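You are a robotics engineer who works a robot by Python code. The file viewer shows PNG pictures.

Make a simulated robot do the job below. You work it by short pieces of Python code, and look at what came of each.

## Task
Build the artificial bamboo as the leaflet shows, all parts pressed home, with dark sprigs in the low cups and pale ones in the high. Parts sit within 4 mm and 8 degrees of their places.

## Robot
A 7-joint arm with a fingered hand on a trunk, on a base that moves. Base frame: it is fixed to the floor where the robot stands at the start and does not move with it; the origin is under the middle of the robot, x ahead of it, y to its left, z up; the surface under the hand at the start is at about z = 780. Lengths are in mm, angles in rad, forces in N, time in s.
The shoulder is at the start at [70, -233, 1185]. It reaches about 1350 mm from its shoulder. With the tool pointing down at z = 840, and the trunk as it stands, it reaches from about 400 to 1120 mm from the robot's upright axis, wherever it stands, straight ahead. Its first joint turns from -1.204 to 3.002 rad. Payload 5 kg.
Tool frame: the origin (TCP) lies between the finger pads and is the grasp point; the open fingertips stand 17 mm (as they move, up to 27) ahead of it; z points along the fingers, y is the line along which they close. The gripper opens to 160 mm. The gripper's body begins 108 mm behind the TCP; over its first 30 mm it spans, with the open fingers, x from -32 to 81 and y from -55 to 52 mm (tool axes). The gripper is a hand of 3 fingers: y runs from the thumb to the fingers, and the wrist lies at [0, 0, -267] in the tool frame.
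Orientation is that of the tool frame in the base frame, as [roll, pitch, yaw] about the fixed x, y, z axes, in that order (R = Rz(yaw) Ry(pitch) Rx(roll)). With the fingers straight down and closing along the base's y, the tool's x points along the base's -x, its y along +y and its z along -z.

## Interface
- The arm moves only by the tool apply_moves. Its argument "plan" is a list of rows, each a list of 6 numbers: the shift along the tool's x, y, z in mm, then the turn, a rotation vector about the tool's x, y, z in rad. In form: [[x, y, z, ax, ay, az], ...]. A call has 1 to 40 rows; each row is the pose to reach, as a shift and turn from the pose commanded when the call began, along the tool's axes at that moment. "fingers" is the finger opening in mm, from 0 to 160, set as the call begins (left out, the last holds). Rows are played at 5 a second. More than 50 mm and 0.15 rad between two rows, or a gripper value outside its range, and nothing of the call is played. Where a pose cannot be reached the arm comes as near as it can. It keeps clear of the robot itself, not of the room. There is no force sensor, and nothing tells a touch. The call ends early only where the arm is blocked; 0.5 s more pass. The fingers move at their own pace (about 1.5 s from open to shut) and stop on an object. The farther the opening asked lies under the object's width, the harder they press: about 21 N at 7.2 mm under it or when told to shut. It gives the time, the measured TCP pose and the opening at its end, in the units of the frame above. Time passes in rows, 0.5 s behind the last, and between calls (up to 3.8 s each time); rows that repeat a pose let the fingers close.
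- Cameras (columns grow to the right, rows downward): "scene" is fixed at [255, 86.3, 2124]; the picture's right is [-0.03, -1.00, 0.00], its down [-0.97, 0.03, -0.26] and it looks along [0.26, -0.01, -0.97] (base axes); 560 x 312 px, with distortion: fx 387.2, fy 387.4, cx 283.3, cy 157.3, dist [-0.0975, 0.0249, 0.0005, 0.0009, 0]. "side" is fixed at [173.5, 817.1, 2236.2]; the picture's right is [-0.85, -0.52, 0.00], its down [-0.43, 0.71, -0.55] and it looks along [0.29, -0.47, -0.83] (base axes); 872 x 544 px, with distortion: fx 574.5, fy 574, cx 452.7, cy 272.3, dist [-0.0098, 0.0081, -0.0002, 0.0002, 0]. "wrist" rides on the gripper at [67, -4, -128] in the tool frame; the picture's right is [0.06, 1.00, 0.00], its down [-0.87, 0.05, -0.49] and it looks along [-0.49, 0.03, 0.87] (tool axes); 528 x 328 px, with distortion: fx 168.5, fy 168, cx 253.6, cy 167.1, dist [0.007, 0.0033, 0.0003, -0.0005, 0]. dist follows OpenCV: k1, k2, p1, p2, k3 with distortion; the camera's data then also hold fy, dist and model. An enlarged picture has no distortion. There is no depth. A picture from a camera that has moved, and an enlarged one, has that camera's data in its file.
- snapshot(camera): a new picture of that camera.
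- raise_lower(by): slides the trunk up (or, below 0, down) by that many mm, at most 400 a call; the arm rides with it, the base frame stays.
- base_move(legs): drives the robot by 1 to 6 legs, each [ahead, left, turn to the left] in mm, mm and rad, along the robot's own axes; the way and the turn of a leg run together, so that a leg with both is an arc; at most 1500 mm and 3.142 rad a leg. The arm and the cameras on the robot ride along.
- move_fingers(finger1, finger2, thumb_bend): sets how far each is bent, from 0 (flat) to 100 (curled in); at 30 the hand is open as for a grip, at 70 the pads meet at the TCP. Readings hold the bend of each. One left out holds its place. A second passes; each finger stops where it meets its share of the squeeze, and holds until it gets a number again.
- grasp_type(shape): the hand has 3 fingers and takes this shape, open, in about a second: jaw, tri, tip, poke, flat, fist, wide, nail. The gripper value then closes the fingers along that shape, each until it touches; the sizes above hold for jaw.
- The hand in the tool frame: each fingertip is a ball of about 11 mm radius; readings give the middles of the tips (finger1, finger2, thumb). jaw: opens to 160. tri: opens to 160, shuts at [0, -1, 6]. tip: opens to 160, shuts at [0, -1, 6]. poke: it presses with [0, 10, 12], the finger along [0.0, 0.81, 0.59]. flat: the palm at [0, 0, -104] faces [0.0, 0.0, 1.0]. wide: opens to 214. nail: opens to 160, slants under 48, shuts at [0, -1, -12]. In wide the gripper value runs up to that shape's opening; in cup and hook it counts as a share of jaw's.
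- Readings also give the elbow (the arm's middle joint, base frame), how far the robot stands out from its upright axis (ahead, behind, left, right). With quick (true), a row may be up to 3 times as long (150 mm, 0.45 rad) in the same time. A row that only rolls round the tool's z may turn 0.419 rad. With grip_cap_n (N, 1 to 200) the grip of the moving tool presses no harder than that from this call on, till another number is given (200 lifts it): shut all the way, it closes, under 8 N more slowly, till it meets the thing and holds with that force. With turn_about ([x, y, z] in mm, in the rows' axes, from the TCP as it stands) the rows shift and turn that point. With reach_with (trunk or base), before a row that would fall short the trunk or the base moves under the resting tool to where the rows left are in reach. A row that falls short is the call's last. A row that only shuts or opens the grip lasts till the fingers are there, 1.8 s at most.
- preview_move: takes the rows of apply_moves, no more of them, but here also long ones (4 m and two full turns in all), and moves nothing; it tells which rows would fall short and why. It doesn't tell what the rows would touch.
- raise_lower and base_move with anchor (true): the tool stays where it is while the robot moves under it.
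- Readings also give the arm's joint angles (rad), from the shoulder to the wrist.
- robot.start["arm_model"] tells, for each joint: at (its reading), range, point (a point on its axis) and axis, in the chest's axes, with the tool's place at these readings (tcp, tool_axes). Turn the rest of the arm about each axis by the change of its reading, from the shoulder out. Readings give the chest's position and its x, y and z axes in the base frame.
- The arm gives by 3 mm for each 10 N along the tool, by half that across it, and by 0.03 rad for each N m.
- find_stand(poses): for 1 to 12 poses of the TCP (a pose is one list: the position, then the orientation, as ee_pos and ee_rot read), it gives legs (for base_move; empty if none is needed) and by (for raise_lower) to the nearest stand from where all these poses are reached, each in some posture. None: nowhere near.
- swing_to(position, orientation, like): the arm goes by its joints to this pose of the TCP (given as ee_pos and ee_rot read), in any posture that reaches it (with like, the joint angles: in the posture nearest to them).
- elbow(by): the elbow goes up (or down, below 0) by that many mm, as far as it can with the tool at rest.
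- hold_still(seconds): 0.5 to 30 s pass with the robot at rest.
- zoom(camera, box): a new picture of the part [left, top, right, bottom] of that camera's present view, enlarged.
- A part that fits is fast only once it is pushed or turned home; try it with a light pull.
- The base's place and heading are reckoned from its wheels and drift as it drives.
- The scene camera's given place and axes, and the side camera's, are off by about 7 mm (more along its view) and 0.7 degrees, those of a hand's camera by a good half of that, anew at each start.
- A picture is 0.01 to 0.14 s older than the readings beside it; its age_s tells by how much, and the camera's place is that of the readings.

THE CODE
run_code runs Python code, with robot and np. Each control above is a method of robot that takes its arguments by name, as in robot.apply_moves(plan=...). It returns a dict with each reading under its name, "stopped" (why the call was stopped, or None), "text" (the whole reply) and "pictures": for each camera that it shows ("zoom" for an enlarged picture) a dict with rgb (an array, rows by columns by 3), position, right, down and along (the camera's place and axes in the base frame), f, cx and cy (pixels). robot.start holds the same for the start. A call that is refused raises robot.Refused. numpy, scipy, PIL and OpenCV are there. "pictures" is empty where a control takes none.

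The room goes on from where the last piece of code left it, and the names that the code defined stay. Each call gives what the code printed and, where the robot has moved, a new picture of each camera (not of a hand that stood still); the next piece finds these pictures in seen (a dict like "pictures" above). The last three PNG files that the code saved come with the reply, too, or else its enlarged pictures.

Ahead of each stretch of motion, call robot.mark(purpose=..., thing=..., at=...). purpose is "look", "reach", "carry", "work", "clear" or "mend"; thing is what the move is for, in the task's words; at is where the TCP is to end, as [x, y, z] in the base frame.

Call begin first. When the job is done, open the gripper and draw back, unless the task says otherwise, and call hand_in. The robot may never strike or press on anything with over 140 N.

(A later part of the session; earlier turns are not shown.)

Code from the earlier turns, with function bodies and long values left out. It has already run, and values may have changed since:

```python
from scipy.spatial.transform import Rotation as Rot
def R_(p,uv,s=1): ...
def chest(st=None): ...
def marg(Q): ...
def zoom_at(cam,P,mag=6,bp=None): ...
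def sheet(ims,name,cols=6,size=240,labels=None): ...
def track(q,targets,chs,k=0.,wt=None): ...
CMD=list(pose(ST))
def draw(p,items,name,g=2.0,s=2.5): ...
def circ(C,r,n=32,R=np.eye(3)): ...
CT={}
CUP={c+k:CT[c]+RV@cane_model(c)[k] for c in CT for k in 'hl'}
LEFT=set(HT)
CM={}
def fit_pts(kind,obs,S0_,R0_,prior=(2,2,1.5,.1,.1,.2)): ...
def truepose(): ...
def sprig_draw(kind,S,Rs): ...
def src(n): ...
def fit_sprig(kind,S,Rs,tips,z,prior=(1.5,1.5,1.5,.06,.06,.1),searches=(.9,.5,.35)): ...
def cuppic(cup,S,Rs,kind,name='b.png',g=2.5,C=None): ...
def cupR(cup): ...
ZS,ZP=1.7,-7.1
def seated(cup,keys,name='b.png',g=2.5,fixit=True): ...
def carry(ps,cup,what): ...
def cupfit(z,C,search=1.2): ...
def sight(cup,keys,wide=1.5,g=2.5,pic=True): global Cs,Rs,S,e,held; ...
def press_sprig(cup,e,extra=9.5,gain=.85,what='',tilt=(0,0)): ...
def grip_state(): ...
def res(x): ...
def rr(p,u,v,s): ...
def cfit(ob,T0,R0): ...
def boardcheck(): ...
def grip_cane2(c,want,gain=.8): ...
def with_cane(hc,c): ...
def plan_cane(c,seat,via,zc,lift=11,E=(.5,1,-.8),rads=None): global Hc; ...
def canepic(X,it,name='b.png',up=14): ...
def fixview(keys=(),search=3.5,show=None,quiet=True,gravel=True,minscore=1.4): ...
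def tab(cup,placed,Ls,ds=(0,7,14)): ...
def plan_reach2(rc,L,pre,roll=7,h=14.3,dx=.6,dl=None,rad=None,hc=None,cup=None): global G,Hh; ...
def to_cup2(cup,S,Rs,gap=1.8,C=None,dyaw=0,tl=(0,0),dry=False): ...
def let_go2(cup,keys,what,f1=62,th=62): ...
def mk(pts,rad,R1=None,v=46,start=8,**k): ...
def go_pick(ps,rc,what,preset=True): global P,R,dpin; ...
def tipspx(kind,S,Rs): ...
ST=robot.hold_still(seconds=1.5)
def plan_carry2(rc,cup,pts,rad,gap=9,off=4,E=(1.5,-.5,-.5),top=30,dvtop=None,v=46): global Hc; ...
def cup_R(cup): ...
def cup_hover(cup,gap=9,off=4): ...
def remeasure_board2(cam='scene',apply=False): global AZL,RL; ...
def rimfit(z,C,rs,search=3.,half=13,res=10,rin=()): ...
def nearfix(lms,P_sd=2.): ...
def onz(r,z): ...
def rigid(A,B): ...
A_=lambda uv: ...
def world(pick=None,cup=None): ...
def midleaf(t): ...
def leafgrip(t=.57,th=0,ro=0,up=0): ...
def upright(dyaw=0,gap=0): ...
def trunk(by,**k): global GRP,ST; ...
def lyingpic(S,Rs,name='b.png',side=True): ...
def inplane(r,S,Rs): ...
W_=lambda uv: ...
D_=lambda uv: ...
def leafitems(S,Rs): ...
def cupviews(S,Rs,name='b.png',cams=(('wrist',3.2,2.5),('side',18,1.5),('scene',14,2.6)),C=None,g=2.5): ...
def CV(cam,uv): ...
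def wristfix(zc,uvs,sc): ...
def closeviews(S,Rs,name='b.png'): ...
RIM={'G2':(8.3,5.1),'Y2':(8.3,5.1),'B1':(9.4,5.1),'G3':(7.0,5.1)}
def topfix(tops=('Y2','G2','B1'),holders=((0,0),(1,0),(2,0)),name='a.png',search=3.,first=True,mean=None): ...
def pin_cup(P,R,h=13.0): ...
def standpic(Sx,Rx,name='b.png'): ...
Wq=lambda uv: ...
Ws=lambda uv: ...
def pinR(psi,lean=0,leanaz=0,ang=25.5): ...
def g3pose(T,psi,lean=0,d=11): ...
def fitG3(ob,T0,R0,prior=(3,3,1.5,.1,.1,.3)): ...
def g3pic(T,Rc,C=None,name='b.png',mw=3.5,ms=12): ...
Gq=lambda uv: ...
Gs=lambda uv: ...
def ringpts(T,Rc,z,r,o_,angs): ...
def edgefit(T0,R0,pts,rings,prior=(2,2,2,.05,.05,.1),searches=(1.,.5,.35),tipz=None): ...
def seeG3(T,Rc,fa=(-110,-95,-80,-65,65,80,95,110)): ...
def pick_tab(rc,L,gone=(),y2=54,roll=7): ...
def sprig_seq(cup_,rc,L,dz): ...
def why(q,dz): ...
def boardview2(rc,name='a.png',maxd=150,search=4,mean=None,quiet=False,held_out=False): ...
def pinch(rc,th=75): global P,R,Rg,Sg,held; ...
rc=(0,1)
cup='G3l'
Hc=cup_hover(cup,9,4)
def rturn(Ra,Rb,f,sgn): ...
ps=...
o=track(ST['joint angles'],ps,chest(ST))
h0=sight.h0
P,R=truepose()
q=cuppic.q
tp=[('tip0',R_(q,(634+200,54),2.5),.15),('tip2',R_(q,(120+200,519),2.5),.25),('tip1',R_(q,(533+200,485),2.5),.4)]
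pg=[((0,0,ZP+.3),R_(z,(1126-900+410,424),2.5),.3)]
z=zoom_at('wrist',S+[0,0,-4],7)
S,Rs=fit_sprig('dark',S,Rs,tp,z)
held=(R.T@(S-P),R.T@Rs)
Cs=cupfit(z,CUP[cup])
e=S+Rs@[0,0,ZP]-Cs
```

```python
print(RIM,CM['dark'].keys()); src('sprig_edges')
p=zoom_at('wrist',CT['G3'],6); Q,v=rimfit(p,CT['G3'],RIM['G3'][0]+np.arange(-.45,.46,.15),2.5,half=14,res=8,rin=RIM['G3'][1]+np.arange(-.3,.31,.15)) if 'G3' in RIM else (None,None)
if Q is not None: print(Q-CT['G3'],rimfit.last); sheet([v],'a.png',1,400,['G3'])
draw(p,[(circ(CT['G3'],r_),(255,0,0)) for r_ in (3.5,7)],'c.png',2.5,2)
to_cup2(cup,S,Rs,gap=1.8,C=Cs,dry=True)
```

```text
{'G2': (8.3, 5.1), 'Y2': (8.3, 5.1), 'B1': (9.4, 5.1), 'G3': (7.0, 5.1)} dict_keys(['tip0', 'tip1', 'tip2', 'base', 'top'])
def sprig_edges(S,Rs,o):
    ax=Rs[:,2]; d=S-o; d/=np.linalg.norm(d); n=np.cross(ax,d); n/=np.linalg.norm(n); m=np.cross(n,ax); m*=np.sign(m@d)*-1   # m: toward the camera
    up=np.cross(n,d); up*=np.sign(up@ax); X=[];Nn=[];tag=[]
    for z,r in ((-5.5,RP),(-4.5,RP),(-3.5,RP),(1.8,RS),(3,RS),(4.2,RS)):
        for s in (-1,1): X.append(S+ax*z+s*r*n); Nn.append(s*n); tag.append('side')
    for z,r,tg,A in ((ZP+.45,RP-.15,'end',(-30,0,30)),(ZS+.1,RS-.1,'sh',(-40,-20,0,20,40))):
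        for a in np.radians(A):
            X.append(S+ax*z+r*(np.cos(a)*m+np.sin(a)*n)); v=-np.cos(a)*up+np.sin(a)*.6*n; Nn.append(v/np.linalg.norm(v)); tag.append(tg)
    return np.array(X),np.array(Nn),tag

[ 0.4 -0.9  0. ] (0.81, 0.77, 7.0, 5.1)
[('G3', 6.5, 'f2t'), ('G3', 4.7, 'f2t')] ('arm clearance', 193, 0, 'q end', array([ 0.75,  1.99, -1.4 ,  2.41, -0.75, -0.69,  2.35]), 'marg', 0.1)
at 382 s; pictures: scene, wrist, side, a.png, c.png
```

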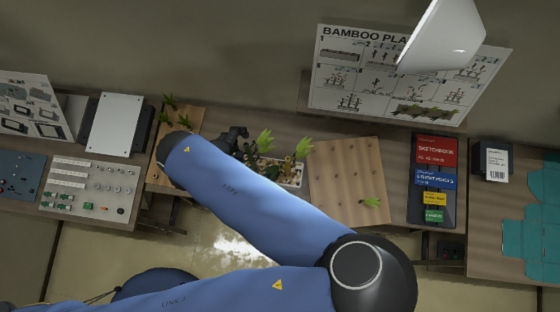

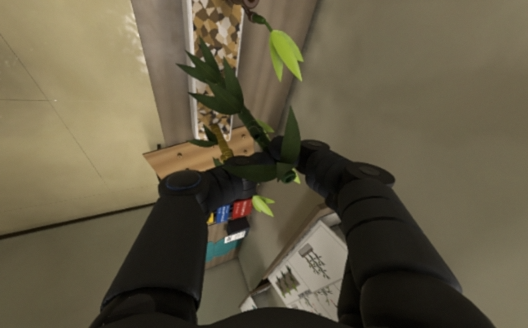

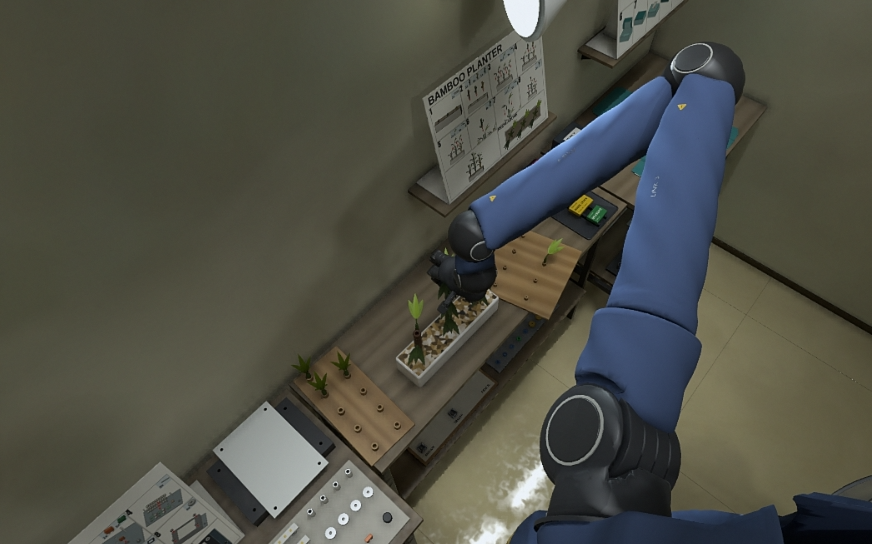

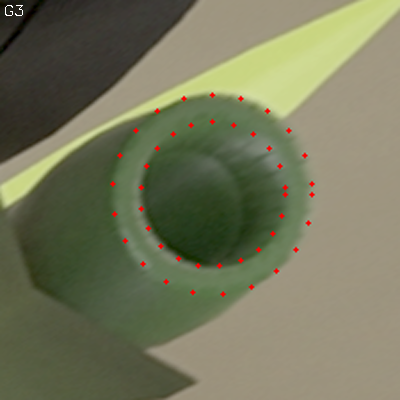

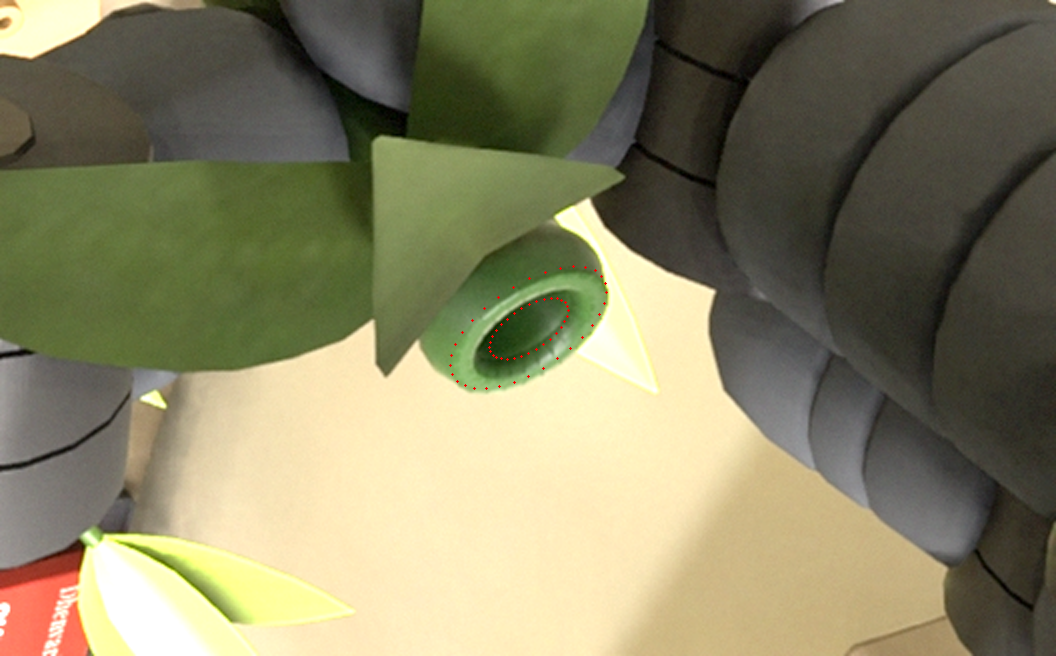

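```python
P,R=nearfix([(CT['G3'],Q,p),(CUP[cup],Cs,z)])
S,Rs=P+R@held[0],R@held[1]; z=zoom_at('wrist',S+[0,0,-4],7); Cs=cupfit(z,CUP[cup]); print(Cs-CUP[cup],S+Rs@[0,0,ZP]-Cs)
to_cup2(cup,S,Rs,gap=1.8,C=Cs)
hprev=held
sight(cup,['Y2t','B1t'],wide=1.5); grip_state()
```

```text
view dev [1.04 0.15 0.18] [-0.2  1.7  1.4] cost 5.1 res [0.04, 0.07, 0.07, 0.02, 0.18, 0.25, 0.17] true-cmd [ 0.55 -0.44  1.3 ]
[-0.15  0.2   0.  ] [-0.99 -0.18 11.29]
[('G3', 6.5, 'f2t'), ('G3', 4.6, 'f2t')] ('arm clearance', 193, 0, 'q end', array([ 0.75,  1.99, -1.4 ,  2.41, -0.75, -0.69,  2.35]), 'marg', 0.1)
t 383.8 rows 2 tcp [ 542.2  215.6 1103.6] err [-0.04 -0.47  0.93] rot err(mrad) [-3.  0. -1.] gap 7.1 q [ 0.76  1.99 -1.39  2.42 -0.78 -0.7   2.38] elb [ 185.   15. 1676.]
[[15.4, 16.8, 4.1], [-14.9, 55.0, 5.0], [-0.6, 0.4, -0.7]]
view dev [0.47 0.57 0.17] [2.6 0.8 0.8] cost 2.3 gravel 5 all 6 true [ 543.26  215.29 1104.47] true-cmd [ 1.02 -0.77  1.8 ] [ 3. -1.  0.]
cup seen [-0.2  -0.25  0.  ] (0.66, 0.42, 2) -> [-0.2  -0.25  0.  ] rw.m 0.22
tips [0.02, 0.05] edges [ 0.02 -0.06 -0.04 -0.06  0.02 -0.06  0.01  0.04 -0.32 -0.03  0.   -0.02  0.32  0.32  0.14 -0.25 -0.1  -0.06 -0.13 -0.1 ] tilt [0.47 0.14] yaw 123.1 peg sd [0.16 0.22 0.25]
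held [ 7.29  4.45 18.49] changed [-0.07  0.04 -0.44] 1.0 deg; tip-cup [0.28 0.15 2.7 ]
   side tip0 [ 0.52 -0.21  0.28]
pinch line ahead of stem 5.3 height 16.5 tips in sprig axes [  5.62 -10.87  16.61] [ 4.86 12.53 16.32]
at 384 s; pictures: scene, wrist, side, a.png, b.png
```

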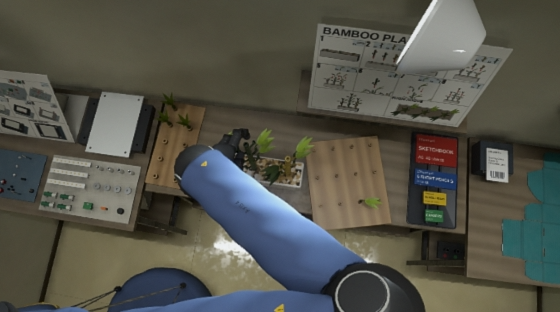

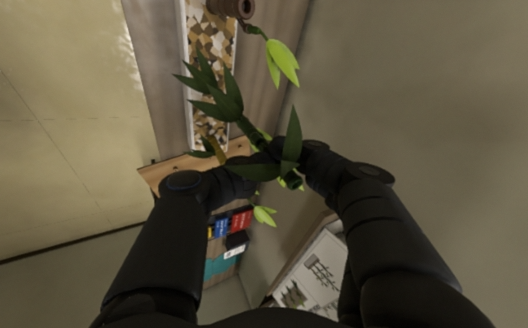

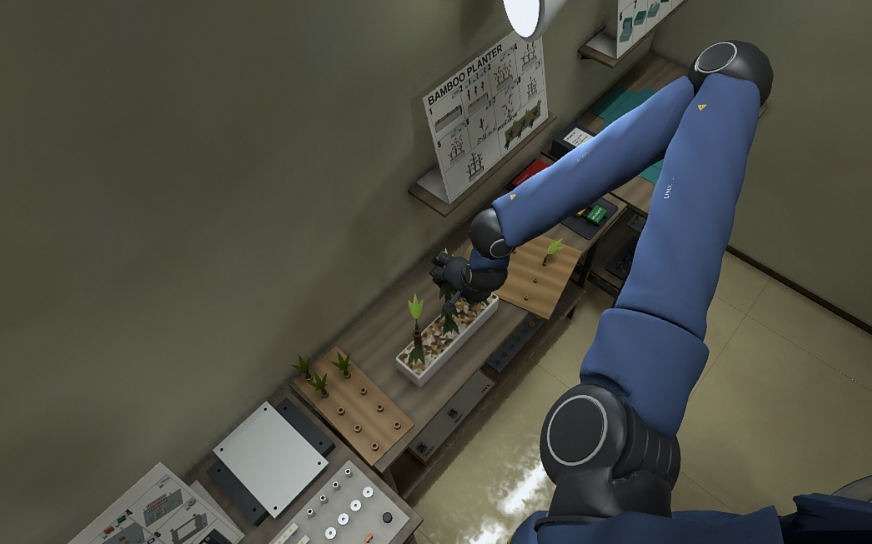

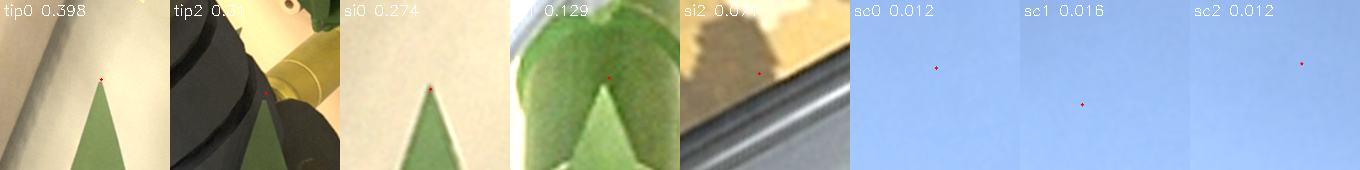

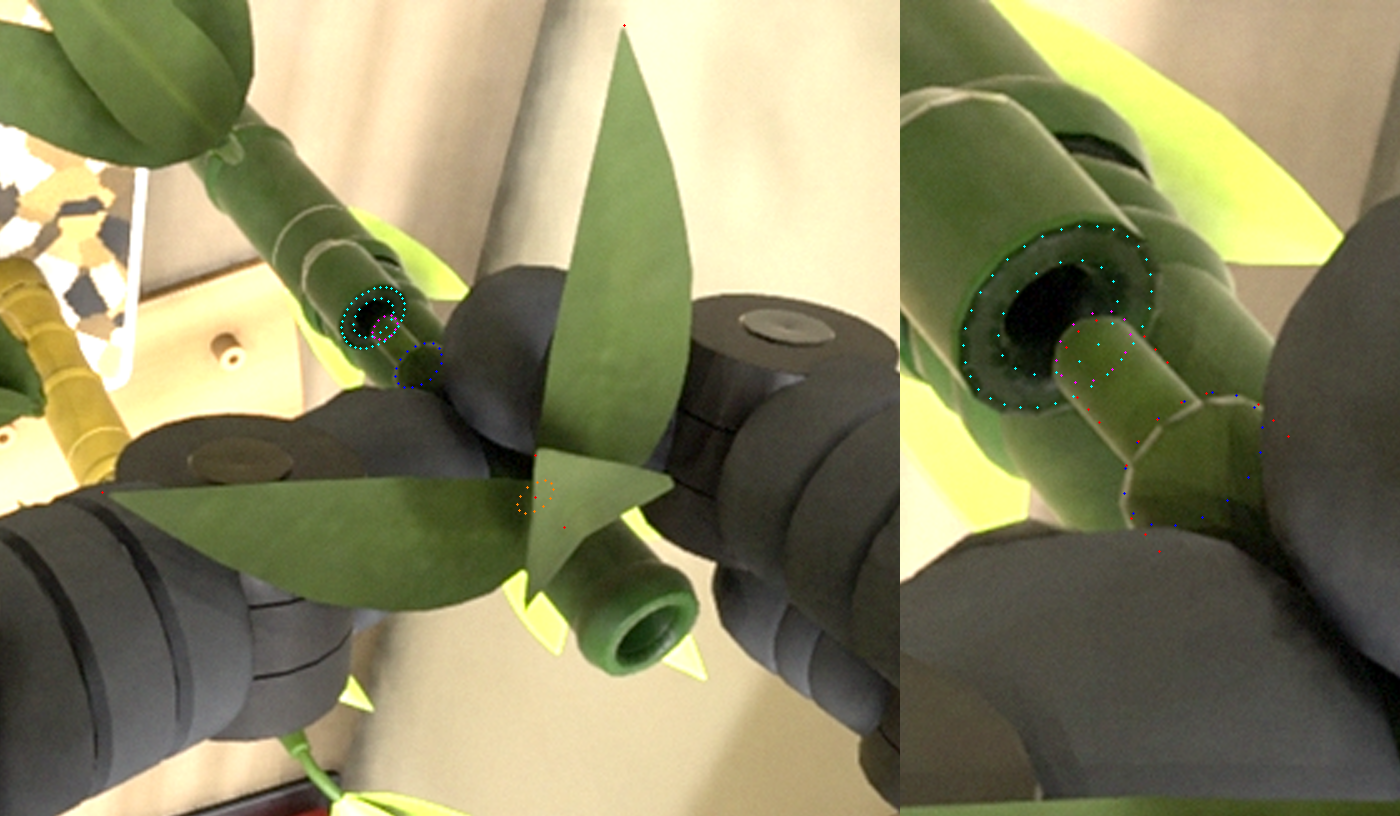

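```python
press_sprig(cup,e,extra=8.5,what='dark sprig',tilt=np.degrees(Rs[:2,2]))
S_,R_s=seated(cup,['Y2t','B1t'])
```

```text
t 385.6 rows 7 tcp [ 541.8  216.4 1089.3] err [-1.27  1.25  6.63] rot err(mrad) [ 0. -6.  1.] gap 4.9 q [ 0.76  1.97 -1.43  2.4  -0.72 -0.72  2.33] elb [ 194.   14. 1672.]
[69.0, 48.0, 77.0] [[15.4, 16.4, 3.2], [-14.9, 55.0, 5.0], [-0.1, 5.4, -2.9]]
view dev [-0.88  0.24  0.91] [1.  3.9 4.9] cost 6.4 gravel 5 all 7 true [ 542.    215.87 1088.13] true-cmd [-1.07  0.71  5.46] [  4. -10.   3.]
resid [('tip0', 0.1), ('tip2', 0.34), ('tip1', 4.6), ('pt', 0.04)] seat [ 556.15  217.65 1078.8 ] tilt [1.09 0.5 ] yaw 123.0 peg sd [0.22 0.22 1.08]
shoulder over cup 1.36 lean toward leaf -0.2 hand past seat 6.07
at 386 s; pictures: scene, wrist, side, a.png, b.png
```

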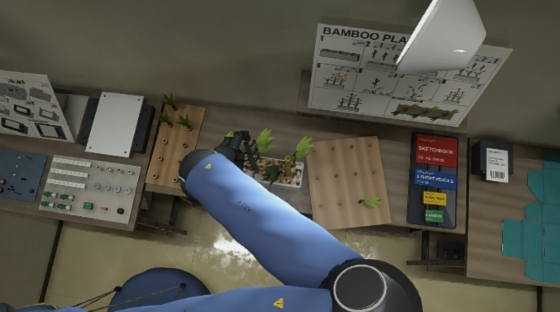

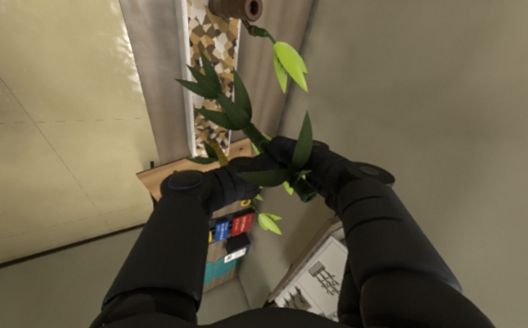

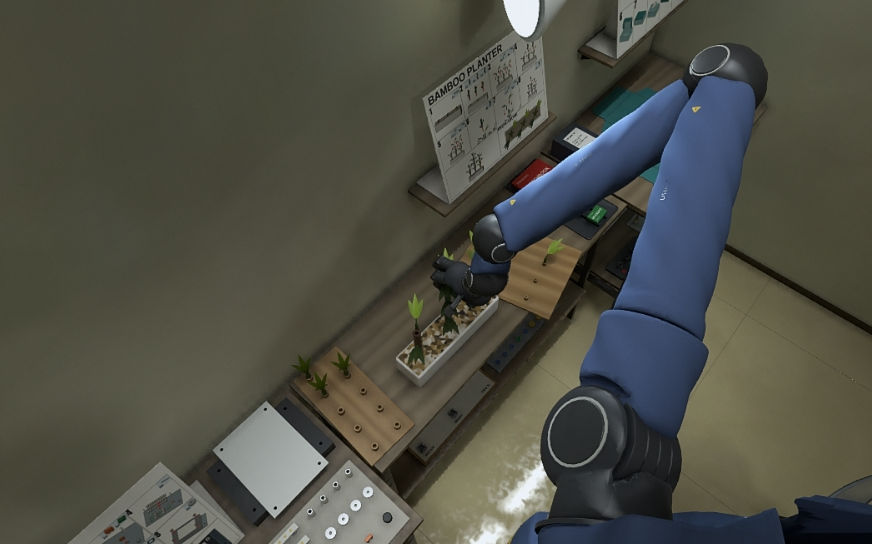

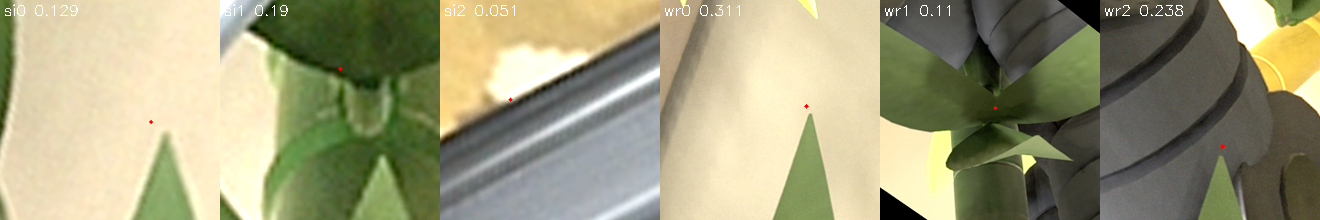

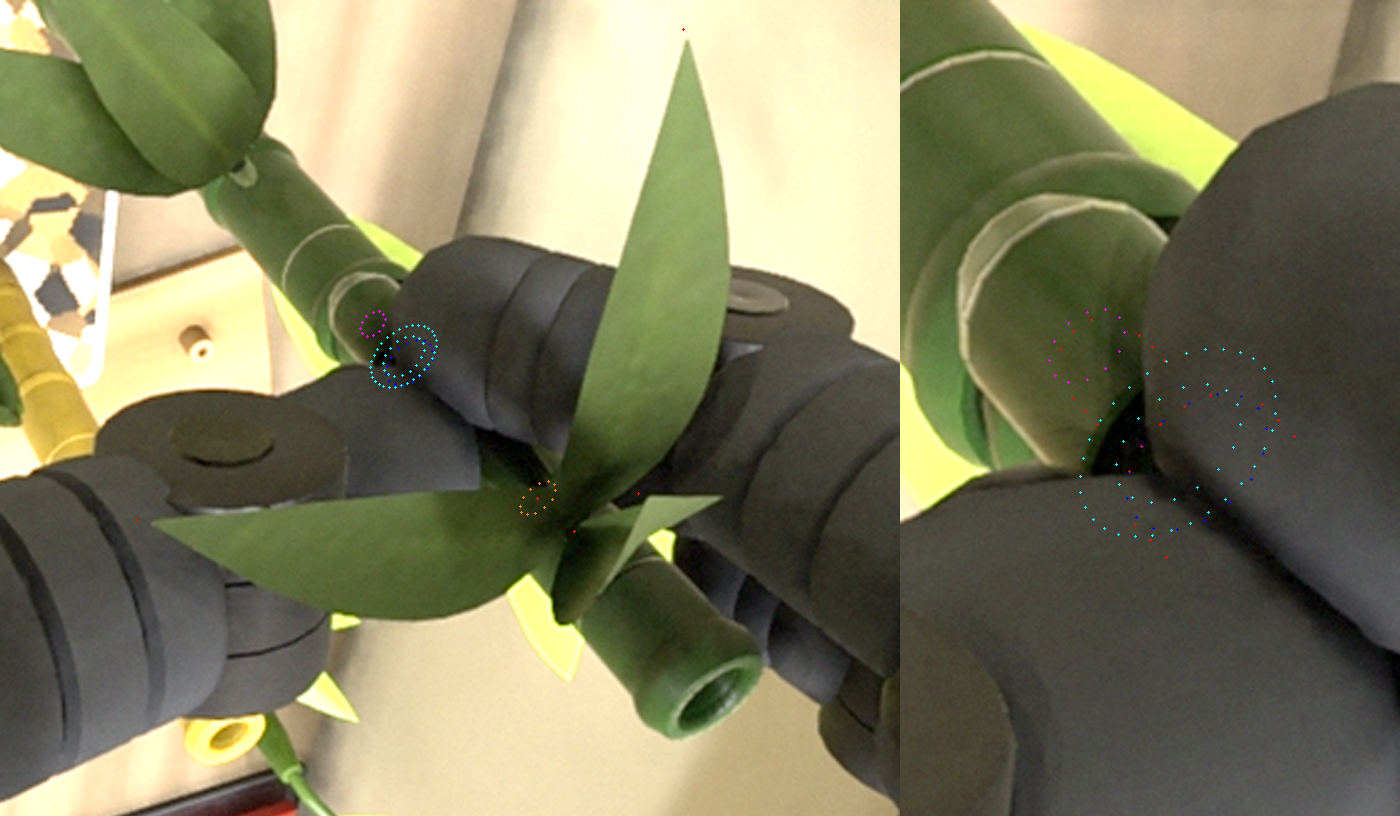

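```python
q=cuppic.q
S0_,R0_=CUP[cup]-[0,0,ZS],cupR(cup)
zs=zoom_at('side',S0_+R0_@[35,0,45],10)
it=sprig_draw('dark',S0_,R0_)+[(circ(CT['G3'],7),(0,255,255))]
draw(zs,it,'a.png',2.5,1.6)
zc=zoom_at('scene',S0_+R0_@[20,0,45],6); draw(zc,it,'c.png',2.5,2)
p=zoom_at('wrist',CT['G3'],6); Q,v=rimfit(p,CT['G3'],RIM['G3'][0]+np.arange(-.45,.46,.15),3.5,half=14,res=8,rin=RIM['G3'][1]+np.arange(-.3,.31,.15)); print('G3 top',Q-CT['G3'],rimfit.last)
```

```text
G3 top [ 1.5 -1.2  0. ] (0.63, 0.7, 6.85, 4.8)
at 386 s; pictures: a.png, c.png
```

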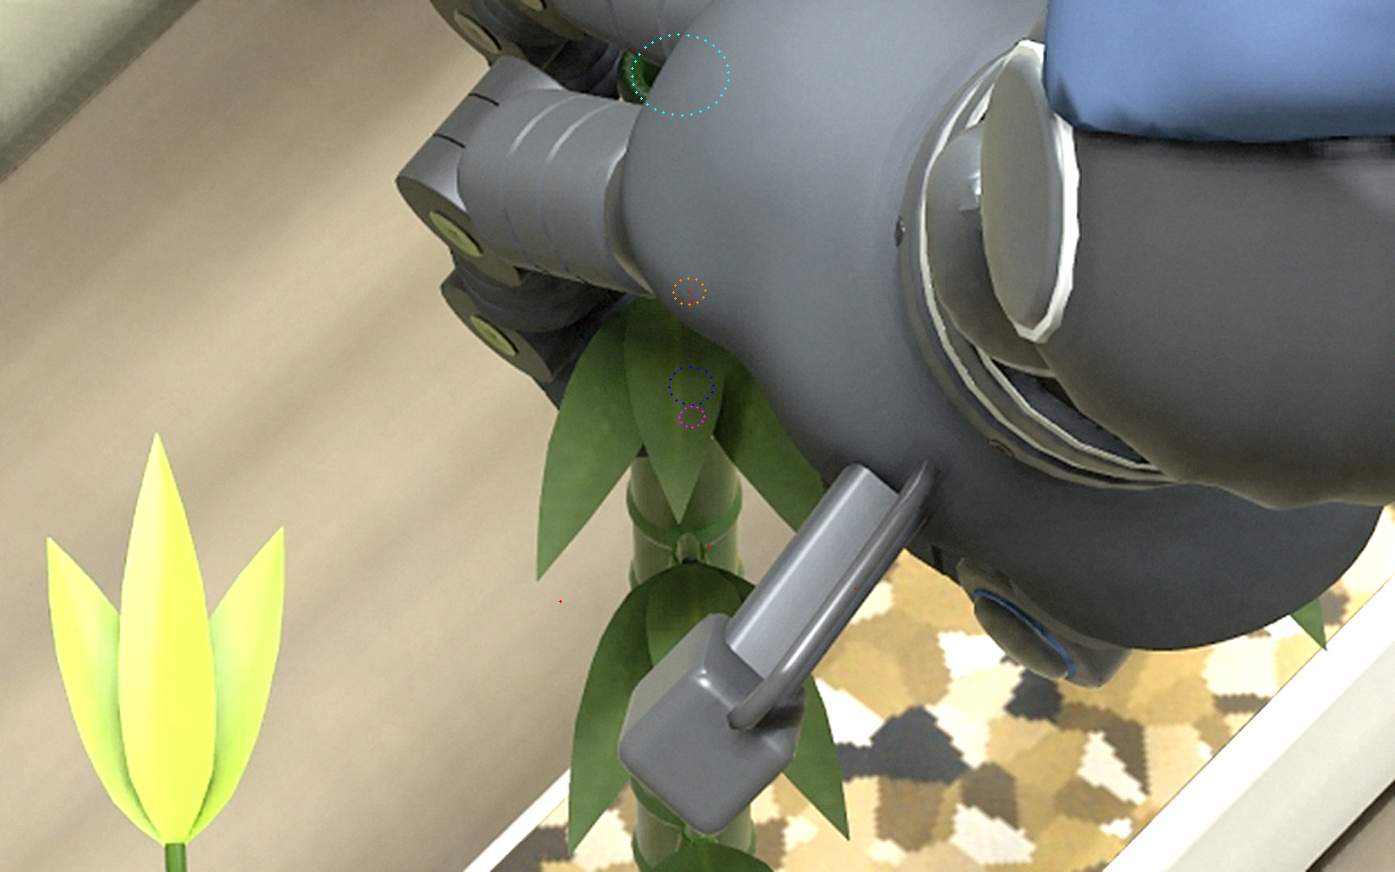

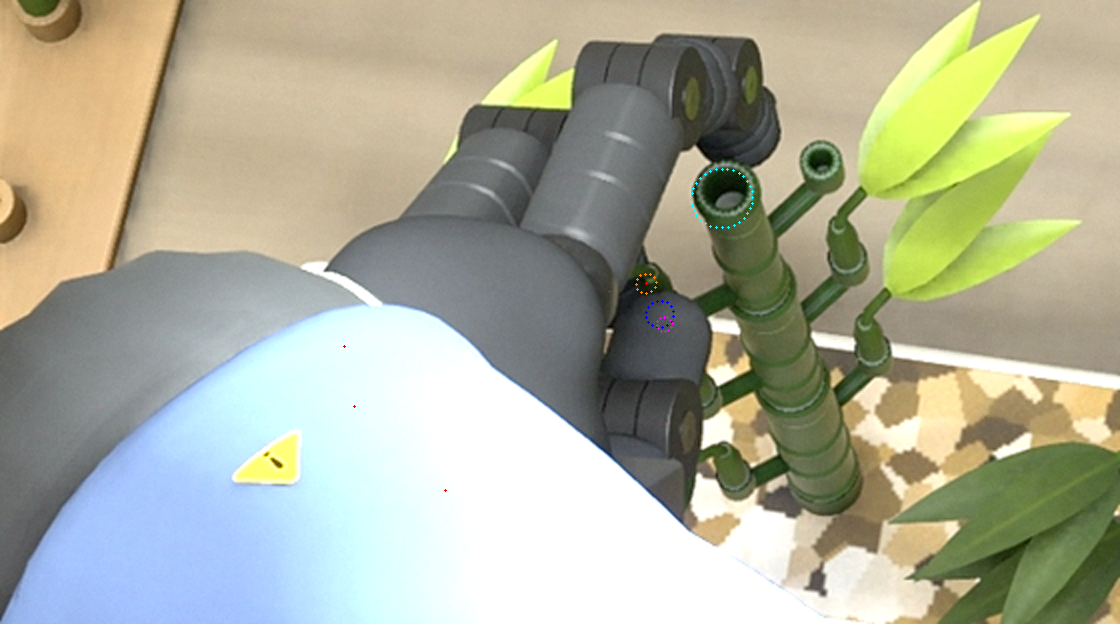

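```python
tp=[('tip0',R_(q,(686+200,40),2.5),.15),('tip2',R_(q,(152+200,523),2.5),.2),('tip1',R_(q,(722+200,496),2.5),.3),('tip0',R_(zs,(538,581),1.6),.4),('tip1',R_(zs,(680,523),1.6),.4)]
S_,R_s=fit_pts('dark',tp,S0_,R0_,prior=(3,3,4,.15,.15,.15))
print('seat-nominal',S_-S0_,'peg tip',S_+R_s@[0,0,ZP]-CUP[cup],'in cup axes tilt',np.degrees(cupR(cup).T@R_s[:,2]))
ax=[((0,0,-2),(CUP[cup]+[1,-.8,0],np.array([0,0,1.])),.4)]
S_,R_s=fit_pts('dark',tp+ax,S0_,R0_,prior=(3,3,4,.15,.15,.15))
print('seat-nominal',S_-S0_,'peg tip',S_+R_s@[0,0,ZP]-CUP[cup],'in cup axes tilt',np.degrees(cupR(cup).T@R_s[:,2]))
P,R=truepose()
for t in ST['fingertips']: print(cupR(cup).T@(P+R@np.array(t)-CUP[cup]))
cuppic(cup,S_,R_s,'dark')
```

```text
resid [('tip0', 0.11), ('tip2', 0.07), ('tip1', 0.78), ('tip0', 0.52), ('tip1', 1.52)] seat [ 548.89  217.55 1074.02] tilt [ 6.2  -2.02] yaw 119.3 peg sd [2.84 1.07 1.32]
seat-nominal [-7.21 -0.12 -3.42] peg tip [ -7.98   0.13 -12.18] in cup axes tilt [-5.15 -4.01 56.92]
resid [('tip0', 0.12), ('tip2', 0.45), ('tip1', 2.64), ('tip0', 0.56), ('tip1', 0.24), ('pt', 0.58)] seat [ 556.61  216.94 1076.65] tilt [ 2.23 -0.29] yaw 122.9 peg sd [0.87 0.42 0.83]
seat-nominal [ 0.5  -0.73 -0.79] peg tip [ 0.23 -0.7  -9.59] in cup axes tilt [-1.48 -1.69 57.25]
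[ 7.12 -9.93 10.77]
[-36.2  -17.21  32.72]
[ 4.68  9.61 13.99]
at 386 s; pictures: b.png
```

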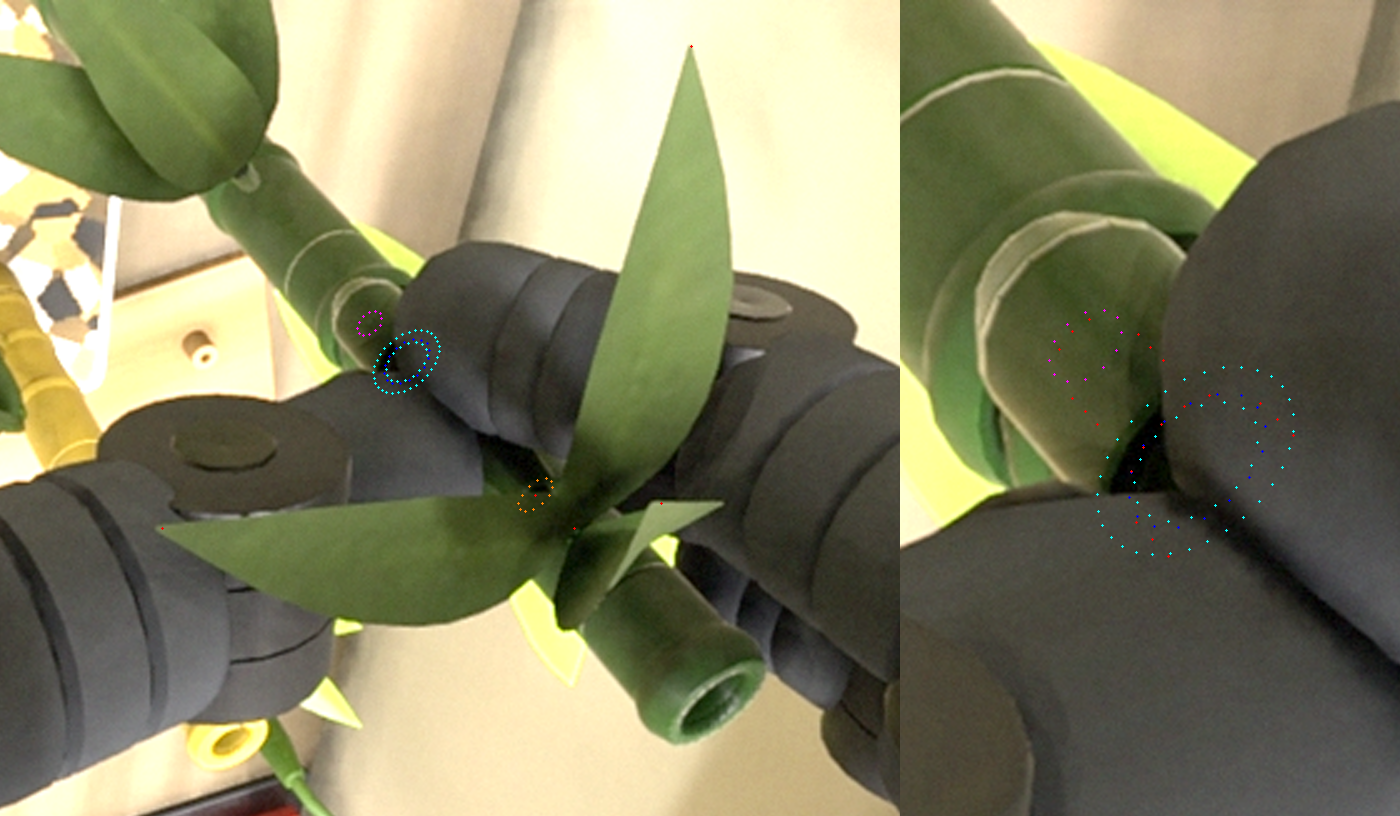

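```python
S_,R_s=let_go2(cup,['Y2t','B1t'],'dark sprig')
p=zoom_at('wrist',CT['G3'],6); Q,v=rimfit(p,CT['G3'],RIM['G3'][0]+np.arange(-.45,.46,.15),3.5,half=14,res=8,rin=RIM['G3'][1]+np.arange(-.3,.31,.15)); print('G3 top',Q-CT['G3'],rimfit.last)
```

```text
bend [63.0, 48.0, 62.0] tips [[14.7, 25.0, 5.4], [-14.9, 55.0, 5.0], [0.8, -27.9, 4.9]] gap 39.8
view dev [0.31 0.15 0.88] [-0.8  2.1  2.7] cost 1.6 gravel 5 all 6 true [ 545.04  214.04 1084.06] true-cmd [ 1.97 -1.12  1.39] [ 1. -1. -0.]
resid [('tip0', 0.12), ('tip2', 0.03), ('tip0', 1.37), ('pt', 0.04)] seat [ 556.12  217.67 1076.19] tilt [1.51 0.51] yaw 124.0 peg sd [0.22 0.22 0.78]
shoulder over cup -1.25 lean toward leaf -0.4 hand past seat 7.67
G3 top [ 0.2 -0.1  0. ] (0.67, 0.74, 6.85, 4.8)
at 387 s; pictures: scene, wrist, side, a.png, b.png
```

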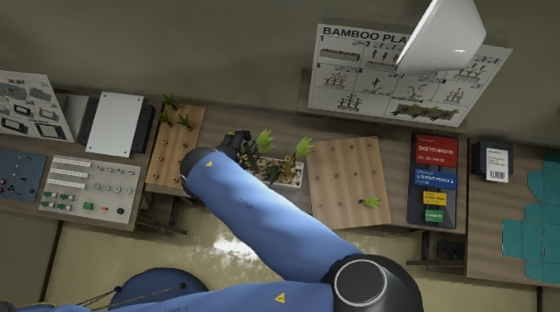

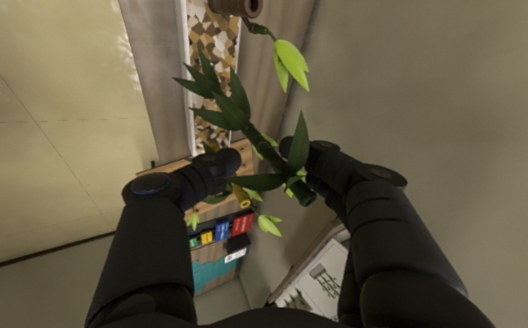

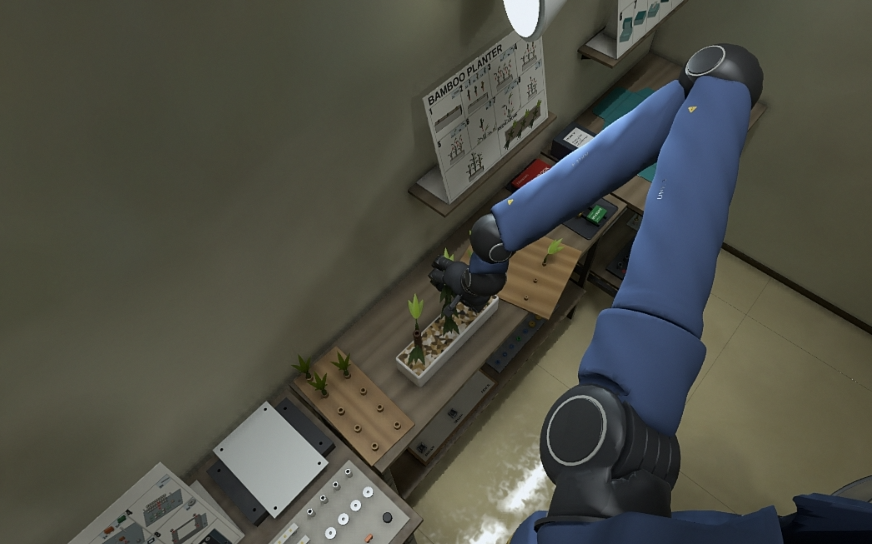

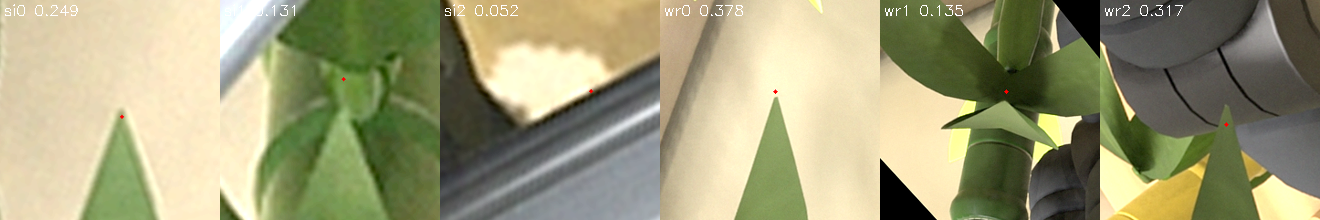

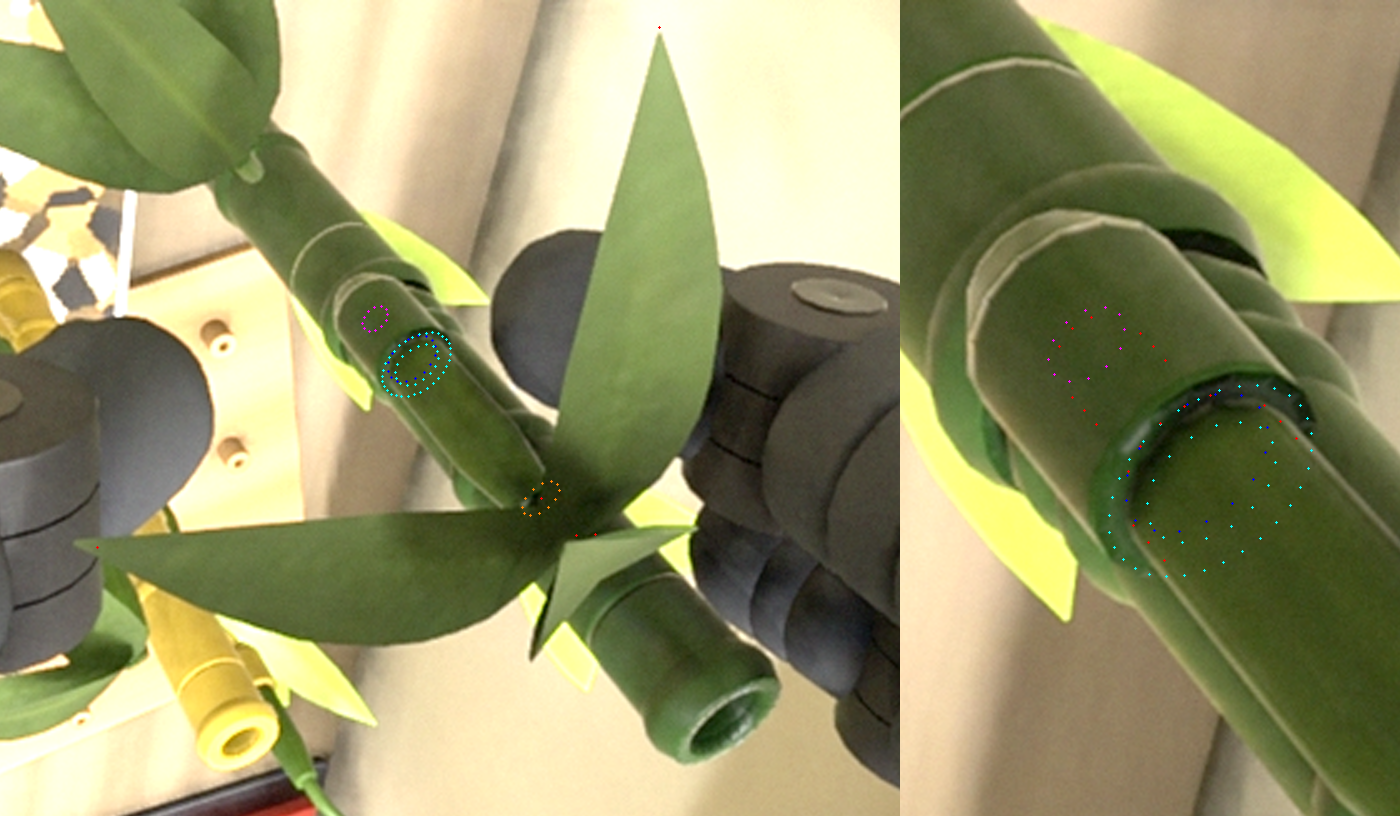

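```python
q=cuppic.q
tp=[('tip0',R_(q,(660+200,31),2.5),.15),('tip2',R_(q,(72+200,543),2.5),.2),('tip1',R_(q,(564+200,542),2.5),.3)]
S_,R_s=fit_pts('dark',tp+[((0,0,-2),(CUP[cup],np.array([0,0,1.])),.2)],S0_,R0_,prior=(.5,.5,2,.1,.1,.15))
print('seat-nominal',S_-S0_,'tilt in cup axes',np.degrees(cupR(cup).T@R_s[:,2]))
LEFT.discard((0,1))
remeasure_board2('scene'); remeasure_board2('side')
```

```text
resid [('tip0', 0.02), ('tip2', 0.04), ('tip1', 0.01), ('pt', 0.02)] seat [ 556.09  217.69 1078.23] tilt [-0.58  0.7 ] yaw 123.2 peg sd [0.2  0.21 0.69]
seat-nominal [-0.01  0.01  0.79] tilt in cup axes [ 0.91  0.09 57.29]
(0, 0) [-1.4  0.5] (0.79, 0.66); (0, 1) [-1.3  0.5] (0.77, 0.63); (0, 2) [-1.3  0.3] (0.76, 0.48); (0, 3) [-1.3  0.4] (0.11, 0.34); (1, 0) [-1.3  0.2] (0.76, 0.62); (1, 1) [-1.3  0.5] (0.75, 0.62); (1, 2) [-1.2  0.4] (0.72, 0.61); (1, 3) [-1.5  0.5] (0.69, 0.68); (2, 0) [-1.4  0.3] (0.67, 0.65); (2, 1) [-1.5  0.6] (0.65, 0.6); (2, 2) [-1.4  0.7] (0.7, 0.58); (2, 3) [-1.5  0.5] (0.69, 0.63); 
shift [-1.37  0.46] deg 0.0 med 0.07
(0, 0) [-1.2  0.1] (0.79, 0.68); (0, 1) [-1.3  0.2] (0.75, 0.64); (0, 2) [-1.1  0.2] (0.78, 0.52); (0, 3) [-4.5  2.3] (0.17, 0.04); (1, 0) [-0.9  3.5] (0.04, 0.06); (1, 1) [-4.2 -1.8] (0.11, 0.04); (1, 2) [-0.8  0.5] (0.35, 0.05); (1, 3) [2.3 3.7] (0.05, 0.06); (2, 0) [2.9 2.8] (0.2, 0.04); (2, 1) [-4.5 -4.5] (0.18, 0.01); (2, 2) [-1.1  1.9] (0.04, 0.08); (2, 3) [-2.2  3.8] (0.11, 0.07); 
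shift [-1.18  0.25] deg 0.04 med 0.05
at 387 s; pictures: c.png
```

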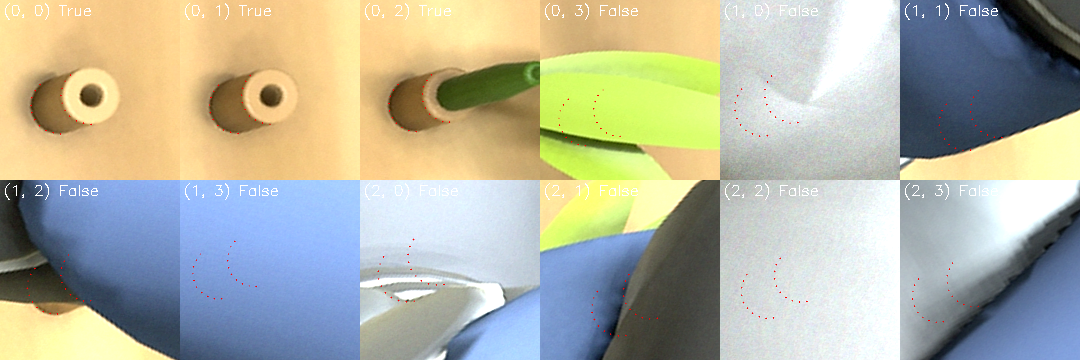

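```python
remeasure_board2('scene',apply=True)
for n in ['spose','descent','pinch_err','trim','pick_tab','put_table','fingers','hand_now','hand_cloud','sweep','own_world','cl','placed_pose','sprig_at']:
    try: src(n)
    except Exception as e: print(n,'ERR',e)
```

```text
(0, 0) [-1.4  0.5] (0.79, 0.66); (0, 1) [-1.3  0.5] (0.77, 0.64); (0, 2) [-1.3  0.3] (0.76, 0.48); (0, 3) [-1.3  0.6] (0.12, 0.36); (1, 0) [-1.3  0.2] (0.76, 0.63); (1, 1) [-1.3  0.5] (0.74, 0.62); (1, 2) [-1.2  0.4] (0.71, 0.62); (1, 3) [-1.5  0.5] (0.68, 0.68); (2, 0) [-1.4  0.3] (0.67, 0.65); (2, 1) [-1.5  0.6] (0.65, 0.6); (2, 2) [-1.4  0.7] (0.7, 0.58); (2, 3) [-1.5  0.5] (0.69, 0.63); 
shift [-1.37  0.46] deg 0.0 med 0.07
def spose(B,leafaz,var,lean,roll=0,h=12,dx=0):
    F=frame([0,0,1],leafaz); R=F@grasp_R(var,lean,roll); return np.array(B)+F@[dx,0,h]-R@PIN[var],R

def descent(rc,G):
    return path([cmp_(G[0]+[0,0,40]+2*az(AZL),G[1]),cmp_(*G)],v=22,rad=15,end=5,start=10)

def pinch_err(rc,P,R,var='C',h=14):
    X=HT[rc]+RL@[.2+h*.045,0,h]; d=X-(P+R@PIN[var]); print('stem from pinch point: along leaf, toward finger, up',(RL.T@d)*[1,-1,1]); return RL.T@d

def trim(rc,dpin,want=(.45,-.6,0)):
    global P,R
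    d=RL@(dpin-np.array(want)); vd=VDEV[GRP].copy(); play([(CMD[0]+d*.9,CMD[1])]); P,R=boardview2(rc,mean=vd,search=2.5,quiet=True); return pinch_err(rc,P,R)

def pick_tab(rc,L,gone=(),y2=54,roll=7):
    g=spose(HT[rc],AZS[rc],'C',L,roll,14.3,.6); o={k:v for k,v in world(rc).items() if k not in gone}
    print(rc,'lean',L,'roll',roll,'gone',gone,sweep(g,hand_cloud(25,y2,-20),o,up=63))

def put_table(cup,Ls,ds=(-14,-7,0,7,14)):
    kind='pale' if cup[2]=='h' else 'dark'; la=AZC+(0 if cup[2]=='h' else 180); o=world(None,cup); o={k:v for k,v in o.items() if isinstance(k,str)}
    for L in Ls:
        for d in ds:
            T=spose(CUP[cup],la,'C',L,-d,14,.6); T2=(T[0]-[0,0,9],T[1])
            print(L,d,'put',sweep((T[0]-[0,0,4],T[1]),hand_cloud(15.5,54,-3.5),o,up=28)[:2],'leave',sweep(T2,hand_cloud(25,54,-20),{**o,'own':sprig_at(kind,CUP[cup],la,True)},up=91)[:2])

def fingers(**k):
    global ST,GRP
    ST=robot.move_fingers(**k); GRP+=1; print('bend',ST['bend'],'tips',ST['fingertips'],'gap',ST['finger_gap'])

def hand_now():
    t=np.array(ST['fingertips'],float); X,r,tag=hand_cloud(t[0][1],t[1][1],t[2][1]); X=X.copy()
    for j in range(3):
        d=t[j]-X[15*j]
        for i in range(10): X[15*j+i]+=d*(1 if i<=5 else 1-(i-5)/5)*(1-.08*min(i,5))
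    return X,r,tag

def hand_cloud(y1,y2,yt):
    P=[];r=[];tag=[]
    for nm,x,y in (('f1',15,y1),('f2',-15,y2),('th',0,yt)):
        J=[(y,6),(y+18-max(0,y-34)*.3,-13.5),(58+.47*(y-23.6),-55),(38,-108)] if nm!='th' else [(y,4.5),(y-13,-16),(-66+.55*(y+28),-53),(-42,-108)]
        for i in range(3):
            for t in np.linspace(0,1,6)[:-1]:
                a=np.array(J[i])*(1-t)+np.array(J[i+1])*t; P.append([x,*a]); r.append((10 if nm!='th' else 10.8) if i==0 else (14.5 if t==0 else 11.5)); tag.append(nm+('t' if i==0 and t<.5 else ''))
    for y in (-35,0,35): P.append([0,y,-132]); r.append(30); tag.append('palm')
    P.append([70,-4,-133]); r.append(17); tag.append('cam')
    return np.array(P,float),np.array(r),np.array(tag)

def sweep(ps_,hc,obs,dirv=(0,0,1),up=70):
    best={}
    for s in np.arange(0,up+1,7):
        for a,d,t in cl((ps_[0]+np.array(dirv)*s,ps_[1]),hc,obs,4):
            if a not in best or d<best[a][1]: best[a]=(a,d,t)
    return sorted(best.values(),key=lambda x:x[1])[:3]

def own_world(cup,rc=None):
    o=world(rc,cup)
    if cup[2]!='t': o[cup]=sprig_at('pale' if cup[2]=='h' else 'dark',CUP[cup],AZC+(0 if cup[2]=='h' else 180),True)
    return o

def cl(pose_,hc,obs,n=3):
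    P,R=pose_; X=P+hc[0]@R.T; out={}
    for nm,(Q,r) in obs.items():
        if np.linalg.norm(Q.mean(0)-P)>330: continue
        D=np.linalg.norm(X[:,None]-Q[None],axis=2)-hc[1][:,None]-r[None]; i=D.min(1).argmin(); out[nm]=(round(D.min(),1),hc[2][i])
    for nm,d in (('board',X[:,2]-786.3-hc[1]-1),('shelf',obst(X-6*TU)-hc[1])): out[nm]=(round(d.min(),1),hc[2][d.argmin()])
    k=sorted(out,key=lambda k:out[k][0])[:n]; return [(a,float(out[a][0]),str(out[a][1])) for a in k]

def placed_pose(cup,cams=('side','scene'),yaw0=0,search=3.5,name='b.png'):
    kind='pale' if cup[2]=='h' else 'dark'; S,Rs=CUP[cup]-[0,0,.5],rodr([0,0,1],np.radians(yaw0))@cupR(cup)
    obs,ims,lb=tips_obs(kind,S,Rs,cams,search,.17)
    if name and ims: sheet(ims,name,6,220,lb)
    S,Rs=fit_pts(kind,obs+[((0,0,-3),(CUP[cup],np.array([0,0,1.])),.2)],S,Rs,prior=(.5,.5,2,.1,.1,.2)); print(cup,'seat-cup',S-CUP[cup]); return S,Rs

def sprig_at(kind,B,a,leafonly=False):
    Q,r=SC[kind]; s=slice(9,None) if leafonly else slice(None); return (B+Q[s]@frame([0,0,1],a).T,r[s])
at 387 s; pictures: c.png
```

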